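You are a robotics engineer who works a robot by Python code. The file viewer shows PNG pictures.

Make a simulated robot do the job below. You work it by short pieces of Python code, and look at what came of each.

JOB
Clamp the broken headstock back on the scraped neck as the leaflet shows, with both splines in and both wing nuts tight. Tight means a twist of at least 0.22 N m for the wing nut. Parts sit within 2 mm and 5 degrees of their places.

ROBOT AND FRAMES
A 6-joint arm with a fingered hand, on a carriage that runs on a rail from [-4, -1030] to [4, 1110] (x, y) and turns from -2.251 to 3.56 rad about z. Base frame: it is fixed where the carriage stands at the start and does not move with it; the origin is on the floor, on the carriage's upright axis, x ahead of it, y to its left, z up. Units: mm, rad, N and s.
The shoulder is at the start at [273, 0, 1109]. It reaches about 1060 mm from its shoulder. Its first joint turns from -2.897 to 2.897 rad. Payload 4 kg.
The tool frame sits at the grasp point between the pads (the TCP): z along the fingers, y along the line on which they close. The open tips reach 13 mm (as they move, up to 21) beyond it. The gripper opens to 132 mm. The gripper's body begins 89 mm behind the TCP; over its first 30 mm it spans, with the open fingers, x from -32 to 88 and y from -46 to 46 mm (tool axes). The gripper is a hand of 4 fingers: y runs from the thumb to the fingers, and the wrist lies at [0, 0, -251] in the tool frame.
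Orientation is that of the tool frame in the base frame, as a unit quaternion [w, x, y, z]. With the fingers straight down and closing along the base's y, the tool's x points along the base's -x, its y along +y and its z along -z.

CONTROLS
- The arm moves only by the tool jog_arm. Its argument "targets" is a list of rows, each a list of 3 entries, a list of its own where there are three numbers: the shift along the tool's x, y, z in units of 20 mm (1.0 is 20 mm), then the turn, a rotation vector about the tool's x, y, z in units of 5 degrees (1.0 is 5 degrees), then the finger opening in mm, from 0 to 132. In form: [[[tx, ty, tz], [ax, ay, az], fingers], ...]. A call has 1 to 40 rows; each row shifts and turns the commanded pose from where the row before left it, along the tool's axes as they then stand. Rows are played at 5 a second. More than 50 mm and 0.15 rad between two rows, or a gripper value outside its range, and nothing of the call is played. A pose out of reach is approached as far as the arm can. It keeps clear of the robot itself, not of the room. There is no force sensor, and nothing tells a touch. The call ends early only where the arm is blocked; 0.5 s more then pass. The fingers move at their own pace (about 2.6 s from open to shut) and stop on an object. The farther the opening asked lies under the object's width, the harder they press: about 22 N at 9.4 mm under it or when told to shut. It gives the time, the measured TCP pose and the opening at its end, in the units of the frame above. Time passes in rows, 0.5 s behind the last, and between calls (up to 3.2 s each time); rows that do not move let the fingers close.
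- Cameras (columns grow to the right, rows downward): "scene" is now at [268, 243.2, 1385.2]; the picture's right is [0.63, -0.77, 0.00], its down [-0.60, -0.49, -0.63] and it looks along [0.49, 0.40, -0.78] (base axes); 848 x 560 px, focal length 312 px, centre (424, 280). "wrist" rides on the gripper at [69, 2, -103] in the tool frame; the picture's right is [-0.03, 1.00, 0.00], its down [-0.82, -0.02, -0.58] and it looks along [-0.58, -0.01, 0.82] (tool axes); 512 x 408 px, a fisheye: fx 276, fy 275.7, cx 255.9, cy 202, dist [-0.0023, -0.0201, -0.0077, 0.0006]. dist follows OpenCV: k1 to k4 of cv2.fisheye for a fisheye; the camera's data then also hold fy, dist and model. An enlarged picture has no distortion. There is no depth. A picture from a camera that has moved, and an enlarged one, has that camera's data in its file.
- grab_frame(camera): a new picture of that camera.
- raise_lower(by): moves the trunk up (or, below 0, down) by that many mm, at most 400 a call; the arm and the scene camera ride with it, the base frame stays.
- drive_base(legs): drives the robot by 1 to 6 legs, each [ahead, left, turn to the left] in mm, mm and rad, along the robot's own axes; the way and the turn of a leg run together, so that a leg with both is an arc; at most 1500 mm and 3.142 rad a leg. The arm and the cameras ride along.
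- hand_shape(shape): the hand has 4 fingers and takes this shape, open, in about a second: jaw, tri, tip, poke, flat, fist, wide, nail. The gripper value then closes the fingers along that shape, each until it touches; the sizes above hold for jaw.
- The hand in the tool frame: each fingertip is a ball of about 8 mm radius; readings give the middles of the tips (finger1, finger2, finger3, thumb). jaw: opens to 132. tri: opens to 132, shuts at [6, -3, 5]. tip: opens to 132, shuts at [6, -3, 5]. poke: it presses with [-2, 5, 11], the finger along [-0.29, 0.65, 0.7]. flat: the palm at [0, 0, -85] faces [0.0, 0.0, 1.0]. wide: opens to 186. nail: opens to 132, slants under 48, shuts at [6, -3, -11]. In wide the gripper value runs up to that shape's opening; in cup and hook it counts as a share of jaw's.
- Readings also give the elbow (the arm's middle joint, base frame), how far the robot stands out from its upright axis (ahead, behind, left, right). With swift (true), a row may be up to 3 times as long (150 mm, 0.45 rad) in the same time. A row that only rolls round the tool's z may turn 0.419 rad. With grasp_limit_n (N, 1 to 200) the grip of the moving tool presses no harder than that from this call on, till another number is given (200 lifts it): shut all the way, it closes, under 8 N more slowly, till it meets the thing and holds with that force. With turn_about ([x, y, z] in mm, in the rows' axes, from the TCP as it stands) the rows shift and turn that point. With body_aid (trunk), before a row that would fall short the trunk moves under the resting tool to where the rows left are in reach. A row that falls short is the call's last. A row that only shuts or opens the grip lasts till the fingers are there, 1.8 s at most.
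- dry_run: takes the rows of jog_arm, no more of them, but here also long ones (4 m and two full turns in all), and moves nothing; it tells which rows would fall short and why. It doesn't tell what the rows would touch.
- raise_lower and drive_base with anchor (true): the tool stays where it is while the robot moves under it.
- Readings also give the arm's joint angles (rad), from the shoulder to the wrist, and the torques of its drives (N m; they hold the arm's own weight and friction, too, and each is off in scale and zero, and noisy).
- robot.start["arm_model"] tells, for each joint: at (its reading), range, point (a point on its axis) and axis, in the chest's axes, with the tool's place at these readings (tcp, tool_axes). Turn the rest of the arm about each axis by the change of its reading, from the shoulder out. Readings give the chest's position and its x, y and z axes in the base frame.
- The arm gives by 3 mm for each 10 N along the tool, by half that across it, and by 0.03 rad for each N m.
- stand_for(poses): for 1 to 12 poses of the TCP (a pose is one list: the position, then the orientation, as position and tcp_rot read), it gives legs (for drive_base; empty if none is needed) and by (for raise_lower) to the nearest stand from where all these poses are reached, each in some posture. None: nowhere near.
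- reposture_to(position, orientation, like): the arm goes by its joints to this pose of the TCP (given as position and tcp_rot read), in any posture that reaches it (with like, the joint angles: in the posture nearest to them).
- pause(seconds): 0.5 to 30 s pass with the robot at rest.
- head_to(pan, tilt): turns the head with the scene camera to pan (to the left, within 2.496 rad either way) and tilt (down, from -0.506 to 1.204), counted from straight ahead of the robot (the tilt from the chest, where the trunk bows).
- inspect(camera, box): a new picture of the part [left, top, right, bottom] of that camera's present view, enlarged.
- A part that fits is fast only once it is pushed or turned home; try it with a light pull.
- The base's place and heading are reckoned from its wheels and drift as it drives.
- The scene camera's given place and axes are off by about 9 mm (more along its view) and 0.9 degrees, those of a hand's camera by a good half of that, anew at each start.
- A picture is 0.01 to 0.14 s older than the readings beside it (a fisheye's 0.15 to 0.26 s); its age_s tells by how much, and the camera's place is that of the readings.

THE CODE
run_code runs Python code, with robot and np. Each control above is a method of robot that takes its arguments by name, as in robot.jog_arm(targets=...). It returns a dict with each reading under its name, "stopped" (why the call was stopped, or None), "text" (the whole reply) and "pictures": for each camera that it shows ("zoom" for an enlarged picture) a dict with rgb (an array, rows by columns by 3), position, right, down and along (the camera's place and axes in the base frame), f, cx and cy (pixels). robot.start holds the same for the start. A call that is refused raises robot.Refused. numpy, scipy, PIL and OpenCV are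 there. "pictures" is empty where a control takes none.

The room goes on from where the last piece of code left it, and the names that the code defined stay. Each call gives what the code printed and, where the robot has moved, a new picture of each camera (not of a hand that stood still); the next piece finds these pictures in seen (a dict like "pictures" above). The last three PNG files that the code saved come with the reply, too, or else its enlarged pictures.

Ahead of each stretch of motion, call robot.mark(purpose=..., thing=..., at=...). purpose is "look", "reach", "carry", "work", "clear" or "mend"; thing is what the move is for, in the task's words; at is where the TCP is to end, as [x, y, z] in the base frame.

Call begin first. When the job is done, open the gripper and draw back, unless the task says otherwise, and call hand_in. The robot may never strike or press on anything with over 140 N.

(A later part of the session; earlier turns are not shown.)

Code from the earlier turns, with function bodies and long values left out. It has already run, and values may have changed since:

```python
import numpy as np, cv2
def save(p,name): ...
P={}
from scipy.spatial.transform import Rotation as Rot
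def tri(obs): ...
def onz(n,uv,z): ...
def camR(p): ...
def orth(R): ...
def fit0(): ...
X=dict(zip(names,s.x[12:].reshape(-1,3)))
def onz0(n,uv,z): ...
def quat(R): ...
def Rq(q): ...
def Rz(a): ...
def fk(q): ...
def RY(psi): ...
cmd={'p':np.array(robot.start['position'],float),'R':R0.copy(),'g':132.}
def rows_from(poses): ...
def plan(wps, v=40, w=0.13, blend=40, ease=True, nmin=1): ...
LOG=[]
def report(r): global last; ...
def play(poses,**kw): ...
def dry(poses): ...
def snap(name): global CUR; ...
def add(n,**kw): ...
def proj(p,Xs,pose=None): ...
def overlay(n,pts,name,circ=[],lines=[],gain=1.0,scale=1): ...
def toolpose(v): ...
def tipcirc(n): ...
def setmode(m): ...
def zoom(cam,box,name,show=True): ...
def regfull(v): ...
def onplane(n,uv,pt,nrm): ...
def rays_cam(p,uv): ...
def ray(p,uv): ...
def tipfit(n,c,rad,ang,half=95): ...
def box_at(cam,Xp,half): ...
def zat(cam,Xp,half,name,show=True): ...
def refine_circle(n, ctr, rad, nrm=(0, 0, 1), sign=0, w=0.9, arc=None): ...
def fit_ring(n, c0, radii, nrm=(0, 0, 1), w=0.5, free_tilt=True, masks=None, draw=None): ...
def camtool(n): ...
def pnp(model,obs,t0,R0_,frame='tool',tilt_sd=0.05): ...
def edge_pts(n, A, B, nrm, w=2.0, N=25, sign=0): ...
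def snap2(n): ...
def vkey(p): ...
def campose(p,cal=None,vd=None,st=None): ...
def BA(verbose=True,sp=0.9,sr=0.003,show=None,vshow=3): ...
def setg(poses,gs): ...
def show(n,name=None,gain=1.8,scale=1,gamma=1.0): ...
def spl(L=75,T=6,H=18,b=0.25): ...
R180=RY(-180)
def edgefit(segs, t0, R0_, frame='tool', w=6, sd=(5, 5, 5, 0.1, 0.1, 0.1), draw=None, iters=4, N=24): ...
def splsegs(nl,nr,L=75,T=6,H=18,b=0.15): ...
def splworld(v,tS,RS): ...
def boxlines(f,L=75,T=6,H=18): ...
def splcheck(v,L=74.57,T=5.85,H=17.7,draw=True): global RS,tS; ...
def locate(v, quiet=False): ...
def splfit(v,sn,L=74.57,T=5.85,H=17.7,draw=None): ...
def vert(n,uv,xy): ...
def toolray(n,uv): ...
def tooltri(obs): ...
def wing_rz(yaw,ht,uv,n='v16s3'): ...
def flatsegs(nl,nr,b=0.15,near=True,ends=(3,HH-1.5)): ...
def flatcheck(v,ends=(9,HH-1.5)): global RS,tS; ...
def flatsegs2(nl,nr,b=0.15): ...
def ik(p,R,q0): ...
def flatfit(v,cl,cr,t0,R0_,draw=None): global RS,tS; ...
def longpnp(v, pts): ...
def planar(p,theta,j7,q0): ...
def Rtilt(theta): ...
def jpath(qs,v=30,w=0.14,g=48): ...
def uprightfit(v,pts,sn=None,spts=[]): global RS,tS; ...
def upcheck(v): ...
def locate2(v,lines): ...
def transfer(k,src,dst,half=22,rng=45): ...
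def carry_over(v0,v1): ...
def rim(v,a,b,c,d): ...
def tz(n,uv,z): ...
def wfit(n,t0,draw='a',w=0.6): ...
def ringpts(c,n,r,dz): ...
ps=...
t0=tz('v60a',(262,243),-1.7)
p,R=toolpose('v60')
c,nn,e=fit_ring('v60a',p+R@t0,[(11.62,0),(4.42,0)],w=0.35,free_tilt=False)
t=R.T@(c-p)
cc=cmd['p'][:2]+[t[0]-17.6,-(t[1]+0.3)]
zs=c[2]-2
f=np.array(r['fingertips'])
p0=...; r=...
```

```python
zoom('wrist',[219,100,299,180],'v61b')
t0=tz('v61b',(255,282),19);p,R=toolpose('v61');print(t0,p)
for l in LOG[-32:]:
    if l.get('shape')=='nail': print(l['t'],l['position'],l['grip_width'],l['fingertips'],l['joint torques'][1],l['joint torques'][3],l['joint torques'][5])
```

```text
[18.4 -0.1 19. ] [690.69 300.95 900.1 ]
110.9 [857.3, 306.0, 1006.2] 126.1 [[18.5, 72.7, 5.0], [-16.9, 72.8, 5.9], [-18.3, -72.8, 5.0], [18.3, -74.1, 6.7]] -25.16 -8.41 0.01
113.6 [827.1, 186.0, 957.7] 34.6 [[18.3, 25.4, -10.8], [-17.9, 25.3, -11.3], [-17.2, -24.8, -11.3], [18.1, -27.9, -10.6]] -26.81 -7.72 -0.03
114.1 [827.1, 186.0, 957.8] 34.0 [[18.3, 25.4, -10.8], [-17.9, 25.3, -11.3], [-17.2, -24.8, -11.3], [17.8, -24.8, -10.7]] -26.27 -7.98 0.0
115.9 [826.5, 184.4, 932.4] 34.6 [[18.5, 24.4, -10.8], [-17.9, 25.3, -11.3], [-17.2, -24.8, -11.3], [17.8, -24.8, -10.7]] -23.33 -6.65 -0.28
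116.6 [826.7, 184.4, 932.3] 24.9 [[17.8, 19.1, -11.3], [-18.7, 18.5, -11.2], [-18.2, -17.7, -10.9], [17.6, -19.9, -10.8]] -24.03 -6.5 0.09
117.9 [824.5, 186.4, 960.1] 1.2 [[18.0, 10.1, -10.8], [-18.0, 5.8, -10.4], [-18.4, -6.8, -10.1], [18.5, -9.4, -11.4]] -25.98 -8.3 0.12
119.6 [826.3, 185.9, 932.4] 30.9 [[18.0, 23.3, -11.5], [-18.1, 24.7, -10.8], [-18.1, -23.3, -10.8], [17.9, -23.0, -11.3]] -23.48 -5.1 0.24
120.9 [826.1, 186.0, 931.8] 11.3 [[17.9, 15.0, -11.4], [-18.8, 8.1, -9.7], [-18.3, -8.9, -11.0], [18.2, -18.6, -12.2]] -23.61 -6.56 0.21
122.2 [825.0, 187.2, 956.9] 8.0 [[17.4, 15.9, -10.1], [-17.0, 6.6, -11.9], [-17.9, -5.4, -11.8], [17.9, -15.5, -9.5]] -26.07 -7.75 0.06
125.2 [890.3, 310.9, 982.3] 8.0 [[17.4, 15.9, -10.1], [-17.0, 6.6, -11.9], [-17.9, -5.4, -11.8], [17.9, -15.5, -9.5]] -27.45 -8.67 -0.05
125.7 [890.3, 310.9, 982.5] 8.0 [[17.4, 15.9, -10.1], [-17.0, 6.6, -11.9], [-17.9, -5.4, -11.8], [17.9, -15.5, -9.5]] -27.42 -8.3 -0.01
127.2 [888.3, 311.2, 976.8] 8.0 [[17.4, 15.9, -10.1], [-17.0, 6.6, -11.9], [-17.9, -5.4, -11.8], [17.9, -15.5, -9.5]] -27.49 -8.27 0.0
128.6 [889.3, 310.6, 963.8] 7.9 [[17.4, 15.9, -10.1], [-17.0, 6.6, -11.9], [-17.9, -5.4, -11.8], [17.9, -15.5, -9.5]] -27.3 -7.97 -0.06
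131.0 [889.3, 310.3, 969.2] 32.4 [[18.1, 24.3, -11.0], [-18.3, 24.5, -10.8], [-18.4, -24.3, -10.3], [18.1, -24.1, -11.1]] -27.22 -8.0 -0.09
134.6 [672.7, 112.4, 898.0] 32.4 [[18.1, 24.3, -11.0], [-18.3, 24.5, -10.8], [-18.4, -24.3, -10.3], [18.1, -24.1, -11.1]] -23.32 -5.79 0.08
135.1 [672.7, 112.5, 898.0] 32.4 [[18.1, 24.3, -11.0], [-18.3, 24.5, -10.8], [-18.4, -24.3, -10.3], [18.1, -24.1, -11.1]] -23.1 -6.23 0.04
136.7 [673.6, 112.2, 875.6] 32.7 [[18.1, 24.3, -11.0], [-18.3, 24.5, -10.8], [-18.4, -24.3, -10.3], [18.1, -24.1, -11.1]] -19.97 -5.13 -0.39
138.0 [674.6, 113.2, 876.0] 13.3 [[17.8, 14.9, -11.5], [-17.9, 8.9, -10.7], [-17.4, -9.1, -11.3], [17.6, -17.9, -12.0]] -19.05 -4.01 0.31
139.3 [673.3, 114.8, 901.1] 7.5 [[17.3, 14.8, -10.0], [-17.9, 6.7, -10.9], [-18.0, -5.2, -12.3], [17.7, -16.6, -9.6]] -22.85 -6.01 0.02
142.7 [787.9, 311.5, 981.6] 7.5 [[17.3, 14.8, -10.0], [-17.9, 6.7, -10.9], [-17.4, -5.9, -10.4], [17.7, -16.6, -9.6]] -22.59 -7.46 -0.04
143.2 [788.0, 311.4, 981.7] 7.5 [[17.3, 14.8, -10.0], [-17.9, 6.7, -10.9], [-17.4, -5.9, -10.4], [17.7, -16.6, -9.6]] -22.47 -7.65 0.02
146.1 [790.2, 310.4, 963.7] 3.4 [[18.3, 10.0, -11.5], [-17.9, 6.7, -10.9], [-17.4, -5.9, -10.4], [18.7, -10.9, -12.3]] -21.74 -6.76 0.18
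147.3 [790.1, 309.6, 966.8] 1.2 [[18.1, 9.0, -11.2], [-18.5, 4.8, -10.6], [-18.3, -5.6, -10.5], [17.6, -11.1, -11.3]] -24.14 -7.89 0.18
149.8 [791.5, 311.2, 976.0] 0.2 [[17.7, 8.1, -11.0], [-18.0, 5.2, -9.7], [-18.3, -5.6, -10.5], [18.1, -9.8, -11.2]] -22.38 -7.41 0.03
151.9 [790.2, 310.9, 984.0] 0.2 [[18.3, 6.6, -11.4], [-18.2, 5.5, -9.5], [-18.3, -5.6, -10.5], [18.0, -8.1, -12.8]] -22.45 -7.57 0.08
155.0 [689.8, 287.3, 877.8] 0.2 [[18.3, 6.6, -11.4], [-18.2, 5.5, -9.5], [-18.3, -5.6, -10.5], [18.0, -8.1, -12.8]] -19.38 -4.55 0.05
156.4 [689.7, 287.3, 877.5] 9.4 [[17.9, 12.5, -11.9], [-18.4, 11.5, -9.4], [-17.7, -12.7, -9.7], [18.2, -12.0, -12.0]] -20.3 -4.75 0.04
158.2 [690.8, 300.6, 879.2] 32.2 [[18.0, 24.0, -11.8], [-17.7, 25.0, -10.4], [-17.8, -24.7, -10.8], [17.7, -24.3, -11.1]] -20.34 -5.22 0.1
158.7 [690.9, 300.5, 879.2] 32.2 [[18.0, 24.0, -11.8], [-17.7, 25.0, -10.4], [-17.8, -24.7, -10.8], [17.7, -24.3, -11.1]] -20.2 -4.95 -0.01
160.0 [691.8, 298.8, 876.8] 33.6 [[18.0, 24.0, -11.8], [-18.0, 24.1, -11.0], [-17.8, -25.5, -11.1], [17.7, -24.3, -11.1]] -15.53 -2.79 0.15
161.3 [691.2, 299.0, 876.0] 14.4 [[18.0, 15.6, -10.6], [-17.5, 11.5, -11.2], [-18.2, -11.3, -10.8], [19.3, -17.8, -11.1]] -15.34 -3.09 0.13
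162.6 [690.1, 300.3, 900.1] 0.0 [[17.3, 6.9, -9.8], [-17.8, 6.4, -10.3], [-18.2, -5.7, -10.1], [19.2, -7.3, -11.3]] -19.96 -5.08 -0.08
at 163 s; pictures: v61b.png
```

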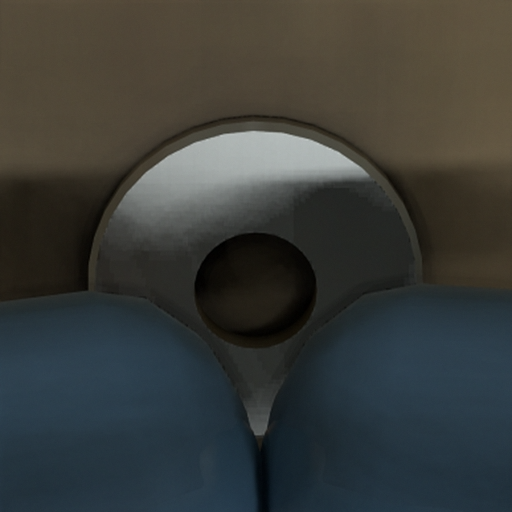

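```python
robot.mark(purpose='mend',thing='washer',at=[690.8,299.7,875.5])
cc=cmd['p'][:2]+[0.3,-0.1]
r=play([(np.r_[cc,z],R180,31) for z in (900,897,893,888.5,884,880,877.3,875.8,875.3)]);print(r['fingertips'])
r=play([(cmd['p'],R180,0)]*4,grasp_limit_n=5);f=np.array(r['fingertips']);print(f)
snap2('v62');zoom('wrist',[221,130,301,210],'v62a')
```

```text
t 164.9 stop None pos [689.3 299.1 877.6] err [-1.32 -0.48  2.3 ] roterr(deg) [ 0.    0.   -0.34] grip 31.3
  q [0.276, 0.522, 0.0, 2.208, -0.002, 0.412, 1.3] tau [0.5, -18.14, -0.12, -4.29, -0.18, -0.28, -0.04] chest [272.5, 417.9, 1107.5]
[[18.4, 23.4, -11.0], [-17.1, 22.9, -11.0], [-17.9, -23.8, -11.2], [18.3, -23.2, -11.3]]
t 166.2 stop None pos [690.3 299.  876.7] err [-0.32 -0.58  1.4 ] roterr(deg) [-0.11 -0.   -0.34] grip 12.6
  q [0.278, 0.522, 0.0, 2.21, -0.003, 0.408, 1.302] tau [-0.69, -18.28, -0.07, -4.39, -0.12, 0.05, 0.04] chest [272.5, 417.8, 1107.5]
[[ 18.3  16.6 -11.2]
 [-17.    7.3 -11.9]
 [-18.   -8.8 -10.2]
 [ 18.5 -19.3 -11.5]]
at 166 s; pictures: scene, wrist, v62a.png
```

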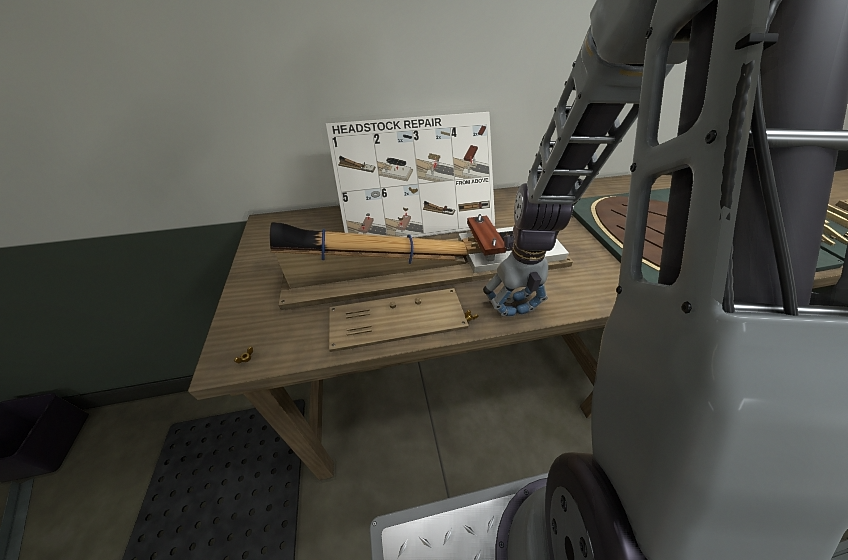

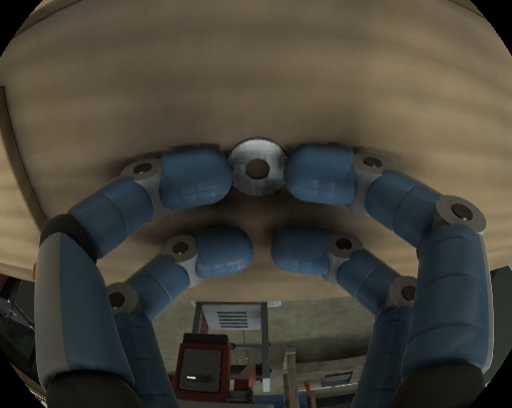

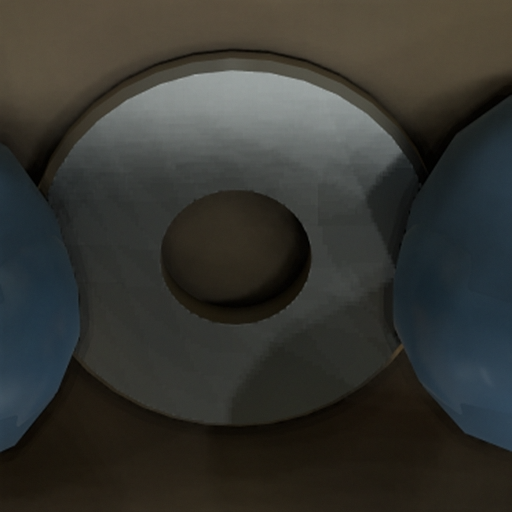

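```python
robot.mark(purpose='carry',thing='washer',at=[789,311.5,964])
p0=cmd['p'].copy();r=play([(p0+[0,0,z],R180,0) for z in (0.6,1.2,1.8,2.6,4,7,12)]);print(r['fingertips'])
snap2('v63');zoom('wrist',[226,135,296,205],'v63a')
```

```text
t 168.1 stop None pos [692.1 299.7 886.7] err [ 1.48  0.12 -0.6 ] roterr(deg) [ 0.    0.   -0.23] grip 7.6
  q [0.276, 0.501, 0.0, 2.204, -0.003, 0.436, 1.302] tau [-0.07, -20.42, -0.11, -5.29, -0.04, 0.07, 0.03] chest [272.6, 417.8, 1107.4]
[[17.8, 15.6, -10.6], [-17.9, 5.8, -12.3], [-17.6, -6.0, -12.1], [18.1, -15.6, -9.8]]
at 168 s; pictures: scene, wrist, v63a.png
```

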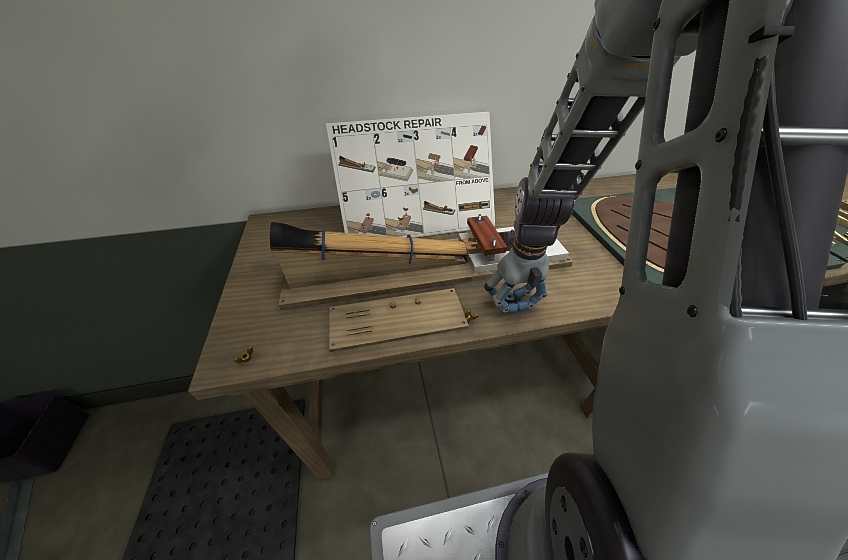

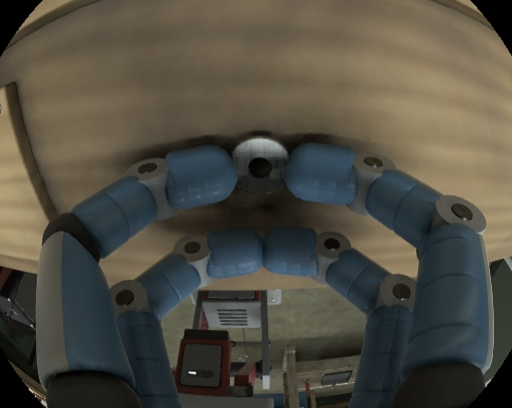

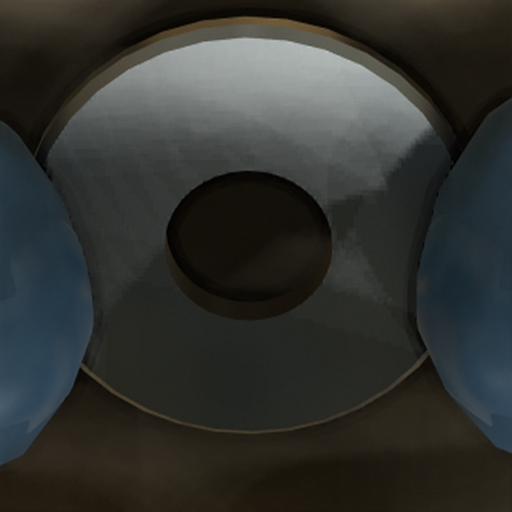

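```python
t0=tz('v63a',(249,245),-3.6);tw,nw=wfit('v63a',t0,w=0.3,draw=None)
T=np.array([X['sF'][0]-tw[0]+0.5,X['sF'][1]+tw[1]-0.3,982.2])
ps=plan([((694,301,935),R180,0),((735,308,996),R180,0),((T[0],T[1],998),R180,0),((T[0],T[1],987),R180,0)],v=24,blend=22)
ps+=[(T+[0,0,2],R180,0),(T+[0,0,0.6],R180,0),(T,R180,0)]
print(np.array([p[0] for p in ps]).round())
r=play(ps);r=robot.pause(seconds=0.5);report(r)
snap2('v64');zoom('wrist',[226,135,296,205],'v64a',show=False);show('v64a','b',2.6,2)
tw,nw=wfit('v64a',tw,w=0.3,draw=None);print(cmd['p'])
```

```text
tool [17.29  0.   -2.82] normal [0.02 0.02 1.  ] tilt 1.75289033018811 e 0.02784709792016482
[[691. 300. 895.]
 [692. 300. 911.]
 [696. 301. 934.]
 [707. 303. 954.]
 [719. 305. 973.]
 [734. 307. 989.]
 [754. 309. 997.]
 [777. 311. 998.]
 [790. 312. 995.]
 [790. 312. 987.]
 [790. 312. 984.]
 [790. 312. 983.]
 [790. 312. 982.]]
t 170.8 stop None pos [788.5 313.2 981.7] err [-1.14  1.52 -0.5 ] roterr(deg) [-0.11 -0.   -0.34] grip 7.4
  q [0.201, 0.476, 0.0, 1.873, -0.002, 0.794, 1.375] tau [-0.37, -21.95, -0.16, -7.56, -0.1, -0.05, 0.04] chest [272.7, 417.8, 1107.4]
t 171.3 stop None pos [788.4 313.2 981.8] err [-1.24  1.52 -0.4 ] roterr(deg) [-0.11 -0.   -0.34] grip 7.4
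  q [0.201, 0.476, 0.0, 1.873, -0.002, 0.794, 1.375] tau [-0.26, -22.47, -0.28, -7.57, -0.03, 0.01, -0.03] chest [272.6, 417.8, 1107.5]
tool [17.51 -0.08 -3.32] normal [-0.    0.02  1.  ] tilt 1.302951365683034 e 0.029305645266127556
[789.64 311.68 982.2 ]
at 171 s; pictures: scene, wrist, b.png
```

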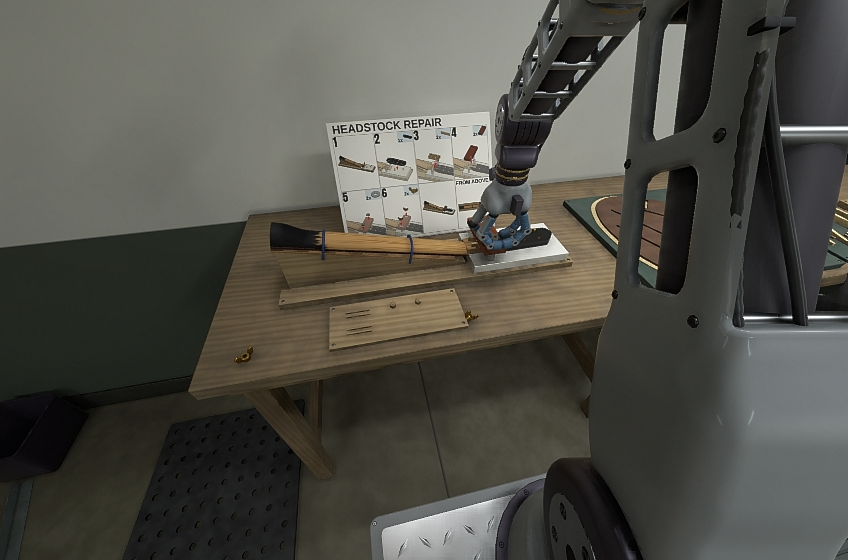

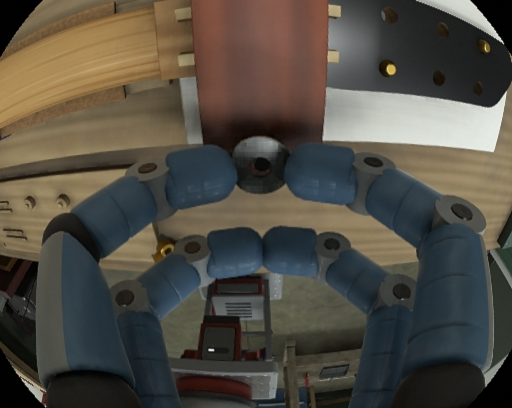

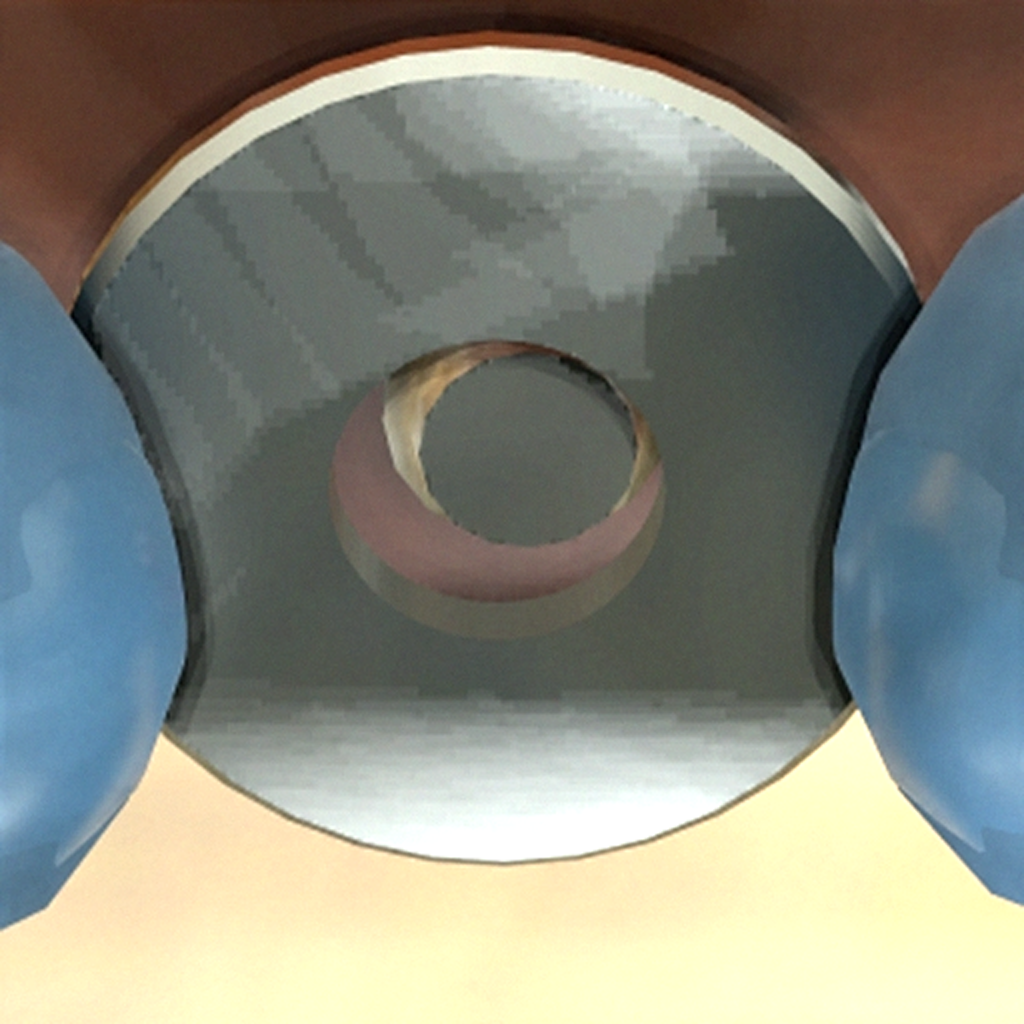

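```python
for z in (0.5,1.2,2.0): print(z,tz('v64a',(264,225.5),z),tz('v64a',(210.5,225),z),tz('v64a',(318,225),z))
print(tz('v64a',(249,245),tw[2]))
zoom('wrist',[360,38,420,98],'v64p',show=False);show('v64p','a',2)
zat('scene',X['sF']+[0,0,3],9,'v64t',show=False);show('v64t','b',2.2,1)
```

```text
0.5 [16.78  0.81  0.5 ] [16.88 -2.11  0.5 ] [16.74  3.76  0.5 ]
1.2 [16.41  0.82  1.2 ] [16.51 -2.12  1.2 ] [16.38  3.79  1.2 ]
2.0 [16.    0.84  2.  ] [16.1  -2.13  2.  ] [15.96  3.83  2.  ]
[17.63 -0.04 -3.32]
at 171 s; pictures: a.png, b.png
```

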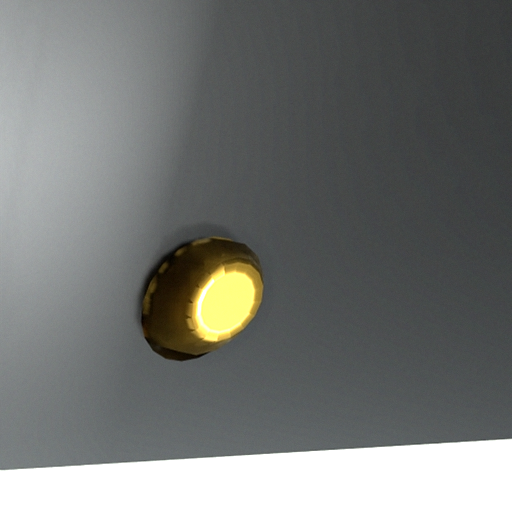

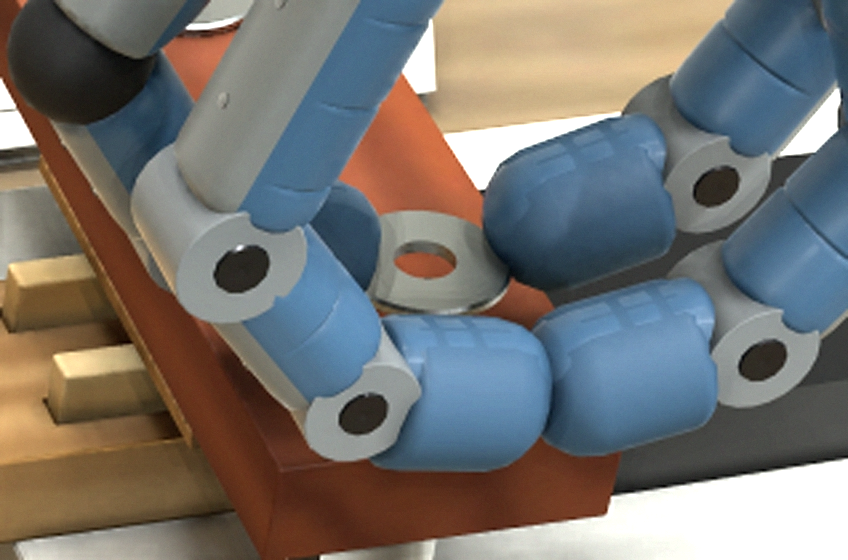

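```python
def studfit(n,t0,r=3.0,w=0.35):
    # centre of the stud's top face at a given tool height, from its edge
    p,R=toolpose(P[n]['view']);uv,rad,c=refine_circle(n,p+R@np.array(t0),r,w=w);return R.T@(c-p),rad
print(studfit('v64a',[16.4,0.82,1.25]))
c=cmd['p'][:2]+[-1.05,-0.8]
r=play([(np.r_[c,z],R180,0) for z in (981.6,981.0,980.6)]);r=robot.pause(seconds=0.5);report(r)
snap2('v65');zoom('wrist',[226,135,296,205],'v65a',show=False);show('v65a','b',2.6,2)
tw,nw=wfit('v65a',tw,w=0.3,draw=None);print(cmd['p'])
```

```text
(array([16.39,  0.84,  1.25]), np.float64(2.983823290286932))
t 172.3 stop None pos [788.2 310.5 978.2] err [-0.39 -0.38 -2.4 ] roterr(deg) [-0.11 -0.   -0.11] grip 7.4
  q [0.204, 0.476, 0.0, 1.876, -0.002, 0.787, 1.372] tau [0.13, -22.08, -0.11, -7.39, 0.03, 0.02, -0.03] chest [272.6, 417.8, 1107.4]
t 172.8 stop None pos [788.1 310.5 978.3] err [-0.49 -0.38 -2.3 ] roterr(deg) [-0.11 -0.   -0.11] grip 7.4
  q [0.204, 0.476, 0.0, 1.878, -0.002, 0.787, 1.372] tau [-0.09, -21.93, -0.16, -7.44, -0.06, 0.01, -0.01] chest [272.6, 417.8, 1107.5]
tool [17.4  -0.12 -3.33] normal [-0.    0.02  1.  ] tilt 1.2790008509708843 e 0.029380998810294656
[788.59 310.88 980.6 ]
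at 173 s; pictures: scene, wrist, b.png
```

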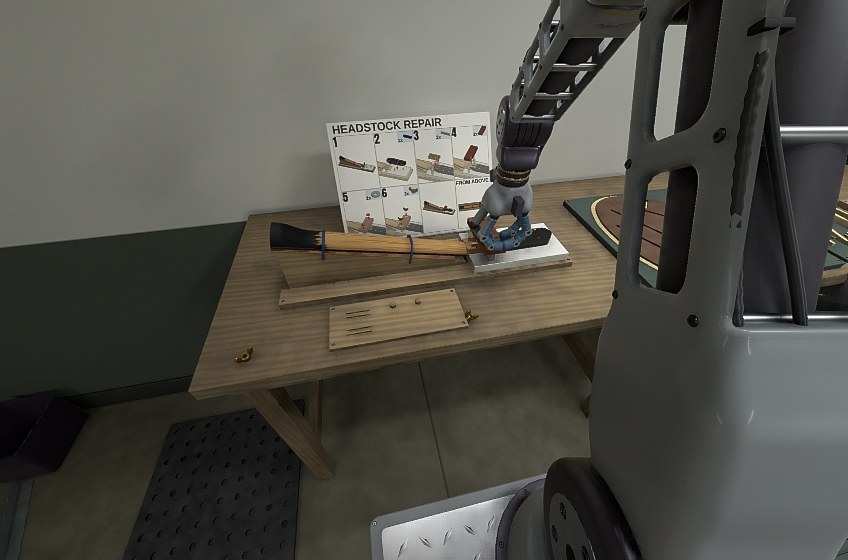

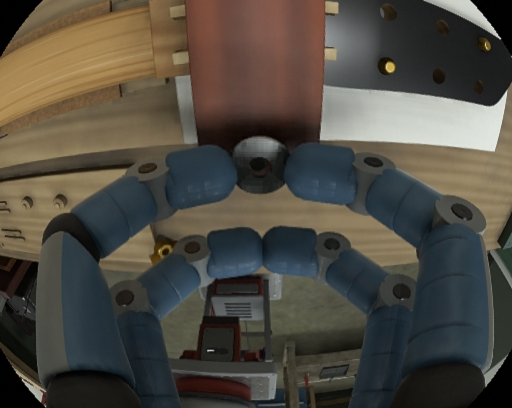

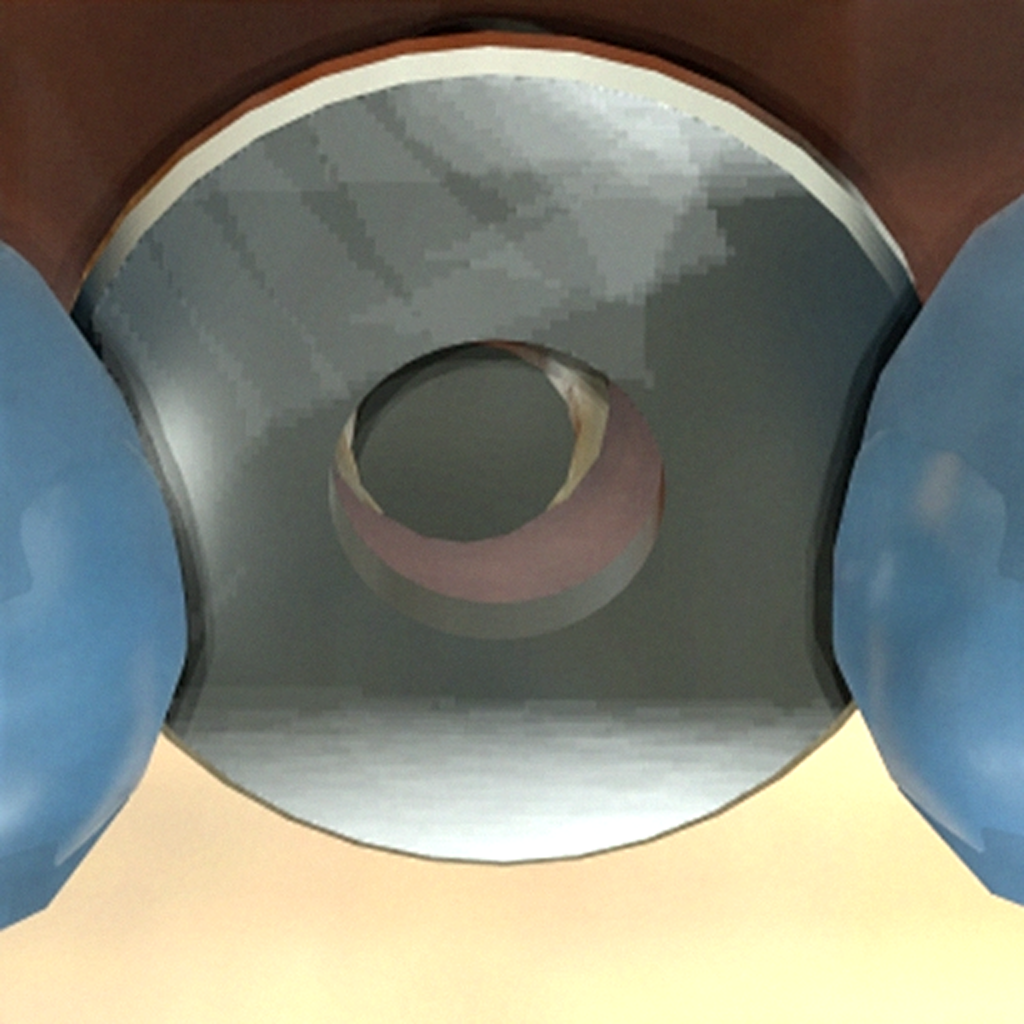

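```python
zoom('wrist',[360,38,420,98],'v65p',show=False);show('v65p','a',2)
zat('scene',X['sF']+[0,0,3],9,'v65t',show=False);show('v65t','b',2.2,1)
for z in (-2,-1,0,1): print(studfit('v65a',tz('v65a',(232,222),z)))
def shift(n0,n1,box):
    a=P[n0]['rgb'].astype(np.float32).mean(2);b=P[n1]['rgb'].astype(np.float32).mean(2)
    l,t,r_,bo=box;m=cv2.matchTemplate(b,a[t:bo,l:r_],cv2.TM_CCOEFF_NORMED);j,i=np.unravel_index(m.argmax(),m.shape)
    dx=0.5*(m[j,i-1]-m[j,i+1])/(m[j,i-1]-2*m[j,i]+m[j,i+1]);dy=0.5*(m[j-1,i]-m[j+1,i])/(m[j-1,i]-2*m[j,i]+m[j+1,i])
    return np.array([i+dx-l,j+dy-t]),m.max()
print(shift('v64t','v65t',(490,110,780,290)),shift('v64t','v65t',(30,330,180,450)),P['v65t']['f'],np.linalg.norm(campose(P['v65t'])[0]-X['sF']))
```

```text
(array([18.19, -0.96, -2.  ]), np.float64(2.941096456862373))
(array([17.67, -0.97, -1.  ]), np.float64(2.9738266691242337))
(array([17.15, -0.97, -0.  ]), np.float64(3.0042581000196455))
(array([16.64, -0.98,  1.  ]), np.float64(3.037725659841588))
(array([13.32, 16.02]), np.float32(0.91298264)) (array([-0.  , -0.01]), np.float32(0.9985705)) 4986.3 721.0335455756637
at 173 s; pictures: a.png, b.png
```

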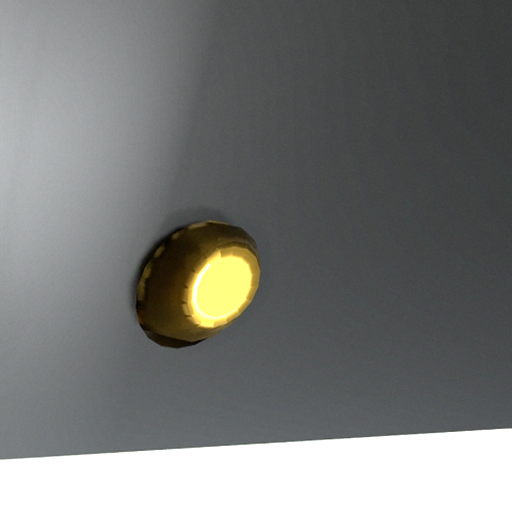

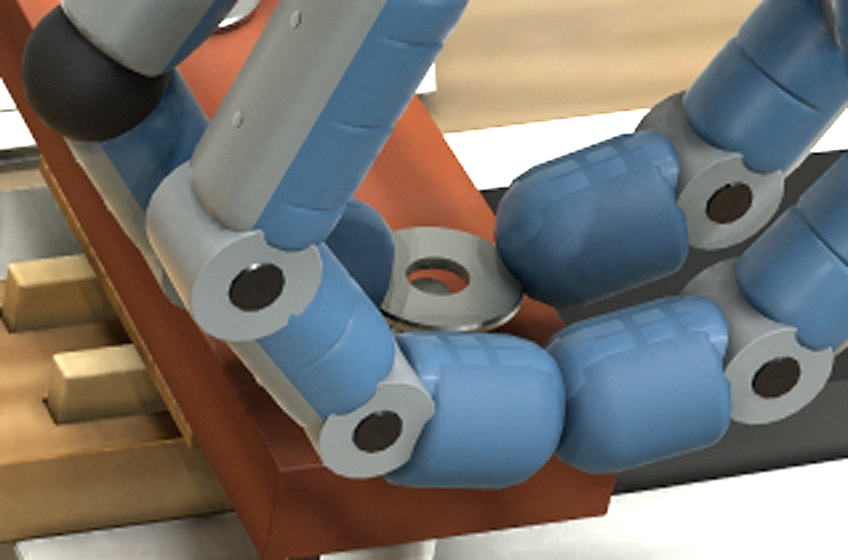

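```python
def Rzd(d): return Rot.from_euler('z',d,degrees=True).as_matrix()
R3=Rzd(2.9)@R180;p0=cmd['p'].copy()
r=play([(p0,Rzd(1.5)@R180,0),(p0,R3,0),(p0+[0,0,-0.4],R3,0),(p0+[0,0,-0.9],R3,0),(p0+[0,0,-1.4],R3,0)]);r=robot.pause(seconds=0.5);report(r)
snap2('v66');zoom('wrist',[226,135,296,205],'v66a',show=False);show('v66a','b',2.6,2)
zat('scene',X['sF']+[0,0,3],9,'v66t',show=False);show('v66t','a',2.2,1)
tw,nw=wfit('v66a',tw,w=0.3,draw=None);print(cmd['p'],shift('v65t','v66t',(400,220,520,330)))
```

```text
t 174.0 stop None pos [788.1 312.9 979.4] err [-0.49  2.02  0.2 ] roterr(deg) [-0.11 -0.   -0.04] grip 7.4
  q [0.202, 0.478, 0.0, 1.874, -0.002, 0.789, 1.321] tau [-0.42, -22.04, -0.32, -7.37, -0.11, -0.01, 0.03] chest [272.6, 417.8, 1107.4]
t 174.5 stop None pos [788.1 312.9 979.4] err [-0.49  2.02  0.2 ] roterr(deg) [-0.11 -0.   -0.04] grip 7.4
  q [0.202, 0.478, 0.0, 1.874, -0.002, 0.789, 1.321] tau [0.04, -22.13, -0.08, -7.49, -0.02, 0.02, -0.01] chest [272.6, 417.8, 1107.5]
tool [17.4  -0.16 -2.92] normal [0.   0.02 1.  ] tilt 1.3422795466969915 e 0.029651041455327487
[788.59 310.88 979.2 ] (array([-13.81,  -3.09]), np.float32(0.9634406))
at 175 s; pictures: scene, wrist, b.png, a.png
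```

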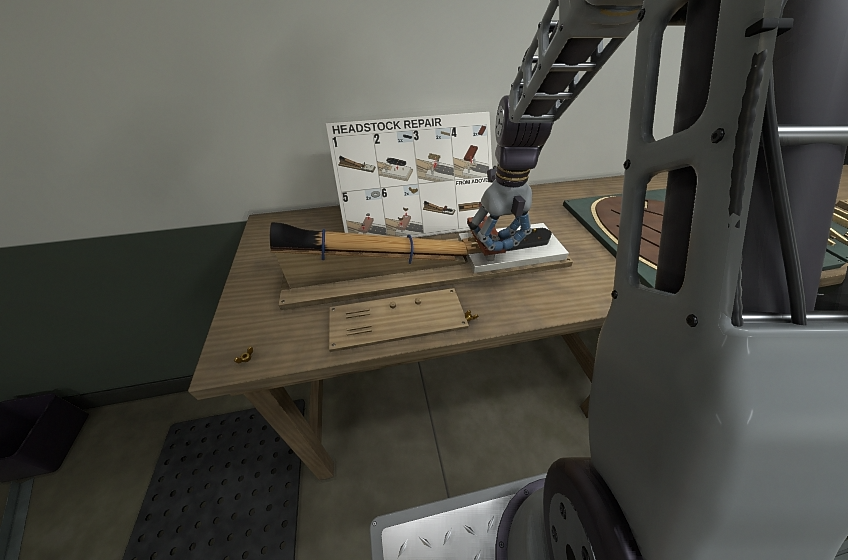

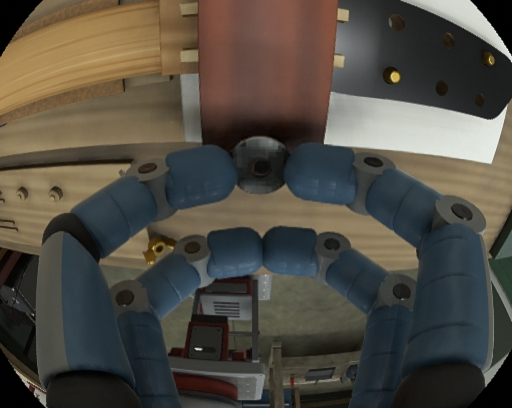

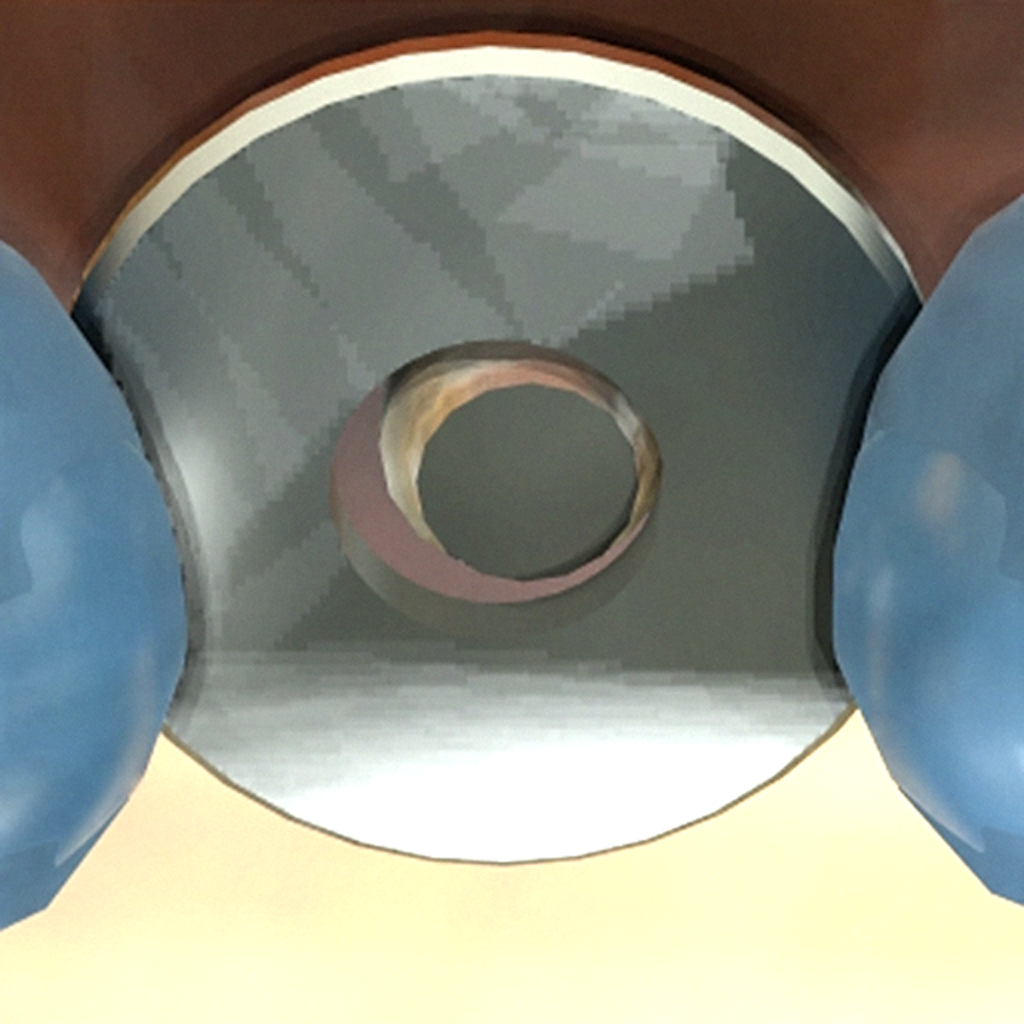

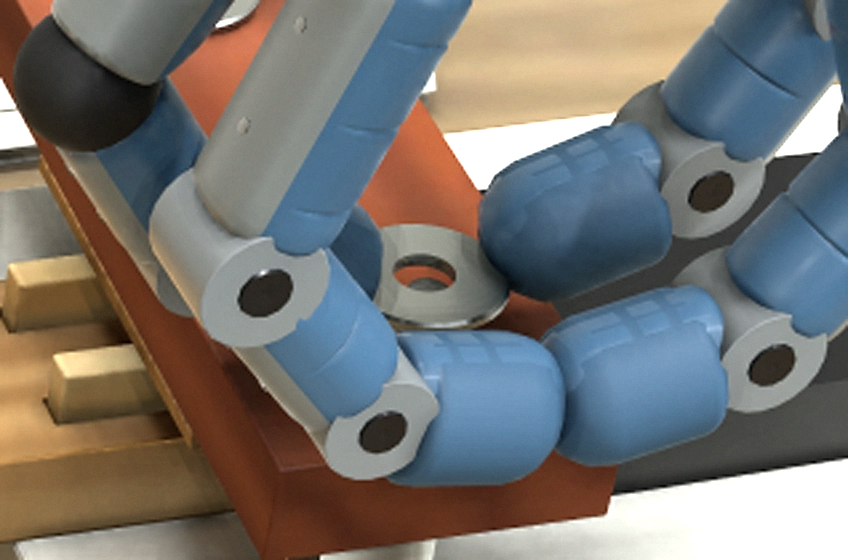

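```python
o,Rc=campose(P['v66t']);sc=P['v66t']['f']/np.linalg.norm(o-X['sF'])
def solve_rel(nw_,uv,ns,ref_ns,ref_w,box,tw,Rt):
    # washer centre in base from the stud's place in the wrist zoom plus the washer's shift in the scene zoom
    s,_=shift(ref_ns,ns,box);best=None
    for z in np.arange(-6,3,0.1):
        st=tz(nw_,uv,z);w=X['sF']+Rt@(tw-st);e=(w-ref_w)@Rc[:,1]*sc-s[1]
        if best is None or abs(e)<abs(best[0]): best=(e,z,st,w,(w-ref_w)@Rc[:,0]*sc-s[0])
    return best
tw=np.array([17.55,-0.08,-3.3])
w64=X['sF']+R180@(tw-np.array([16.39,0.84,1.25]))
uv65=refine_circle('v65a',toolpose('v65')[0]+toolpose('v65')[1]@tz('v65a',(232,222),-0.7),3,w=0.35)[0]
uv66=refine_circle('v66a',toolpose('v66')[0]+toolpose('v66')[1]@tz('v66a',(264,241),-0.7),3,w=0.35)[0]
for nm,uv,ns,Rt in (('v65a',uv65,'v65t',R180),('v66a',uv66,'v66t',R3)):
    b=solve_rel(nm,uv,ns,'v64t',w64,(385,205,510,312),tw,Rt);print(nm,'stud tool',b[2],'washer-stud',b[3]-X['sF'],'res',b[0],b[4])
```

```text
v65a stud tool [17.73 -0.97 -1.1 ] washer-stud [-0.18 -0.89  2.2 ] res -0.21041850687949903 0.8992187463561869
v66a stud tool [16.7   0.68 -1.1 ] washer-stud [0.81 0.8  2.2 ] res 0.01877756834531752 1.862258108858138
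at 175 s; pictures: none, as the robot has not moved
```

```python
R1=Rzd(1.0)@R180;p0=cmd['p']+[-0.4,0,0]
r=play([(p0,Rzd(1.6)@R180,0),(p0+[0,0,-0.5],R1,0),(p0+[0,0,-1.1],R1,0),(p0+[0,0,-1.7],R1,0)]);r=robot.pause(seconds=0.5);report(r)
def chk(v,Rt):
    snap2(v);zoom('wrist',[226,135,296,205],v+'a',show=False);show(v+'a','b',2.6,2)
    zat('scene',X['sF']+[0,0,3],9,v+'t',show=False);show(v+'t','a',2.2,1)
    t,n=wfit(v+'a',tw,w=0.3,draw=None);print('scene shift',shift('v66t',v+'t',(385,220,505,328))[0]/sc)
chk('v67',R1)
```

```text
t 175.5 stop None pos [788.4 310.2 977.1] err [ 0.21 -0.68 -0.4 ] roterr(deg) [-0.11 -0.    0.03] grip 7.8
  q [0.204, 0.48, 0.0, 1.878, -0.002, 0.782, 1.349] tau [0.02, -21.94, -0.2, -7.37, -0.15, -0.07, -0.01] chest [272.7, 417.8, 1107.4]
t 176.0 stop None pos [788.3 310.2 977.1] err [ 0.11 -0.68 -0.4 ] roterr(deg) [-0.11 -0.    0.03] grip 7.8
  q [0.204, 0.48, 0.0, 1.878, -0.002, 0.784, 1.349] tau [0.17, -22.12, -0.13, -7.46, -0.15, 0.02, 0.01] chest [272.6, 417.8, 1107.5]
tool [17.46  0.34 -3.27] normal [-0.   -0.01  1.  ] tilt 0.37914819581877013 e 0.02841713557273895
scene shift [1.41 2.17]
at 176 s; pictures: scene, wrist, b.png, a.png
```

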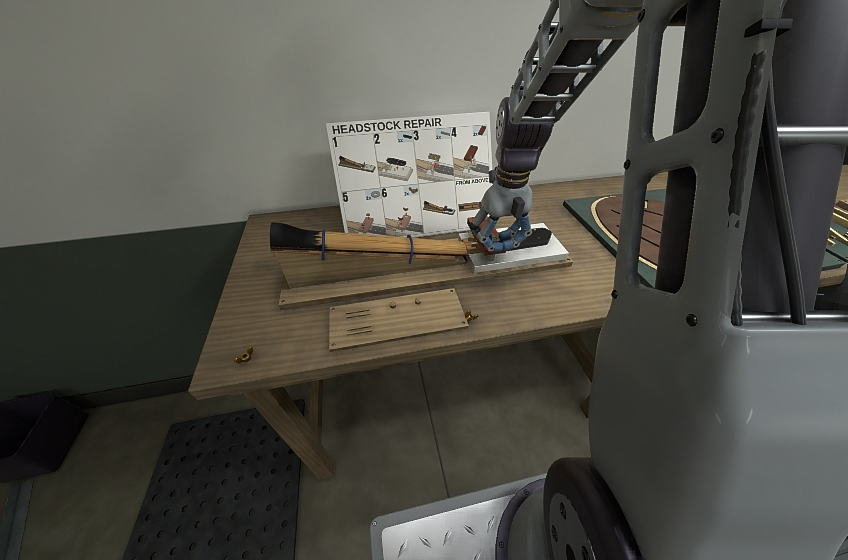

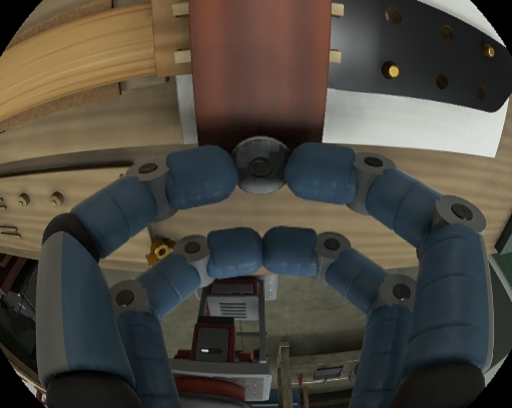

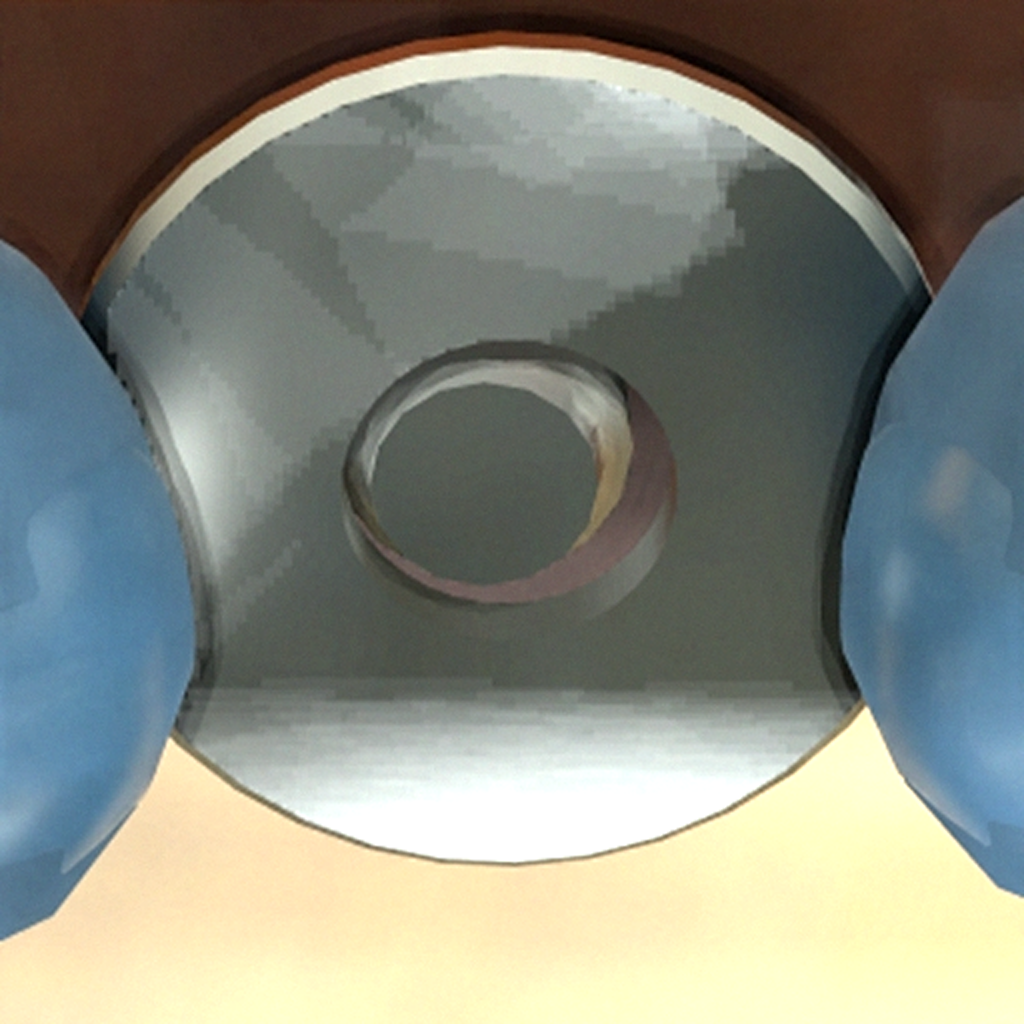

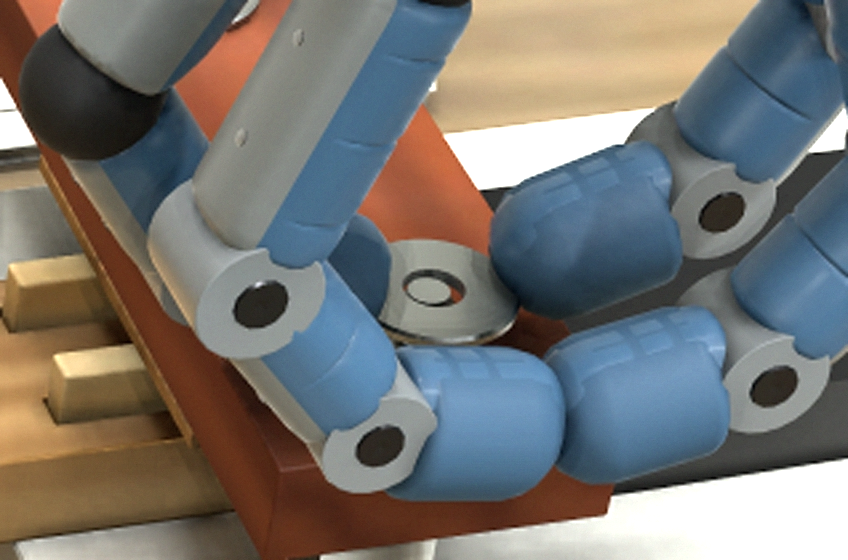

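```python
R3=Rzd(2.9)@R180;p0=cmd['p'].copy()
r=play([(p0,Rzd(2.2)@R180,0),(p0,R3,0),(p0+[0,0,-0.5],R3,0),(p0+[0,0,-1.1],R3,0),(p0+[0,0,-1.7],R3,0)]);r=robot.pause(seconds=0.5);report(r)
chk('v68',R3)
```

```text
t 177.6 stop None pos [788.7 310.8 975.5] err [ 0.51 -0.08 -0.3 ] roterr(deg) [-0.11 -0.   -0.04] grip 7.7
  q [0.204, 0.485, 0.0, 1.876, -0.002, 0.78, 1.318] tau [0.04, -22.66, 0.05, -8.01, -0.13, -0.33, 0.02] chest [272.6, 417.8, 1107.5]
t 178.1 stop None pos [788.7 310.8 975.5] err [ 0.51 -0.08 -0.3 ] roterr(deg) [-0.11 -0.   -0.04] grip 7.7
  q [0.204, 0.483, 0.0, 1.876, -0.002, 0.78, 1.318] tau [-0.09, -22.48, -0.1, -8.07, -0.11, -0.31, 0.01] chest [272.6, 417.8, 1107.5]
tool [17.24  0.39 -2.81] normal [ 0.01 -0.01  1.  ] tilt 0.6729048152398912 e 0.02796804567511657
scene shift [0.44 3.16]
at 178 s; pictures: scene, wrist, b.png, a.png
```

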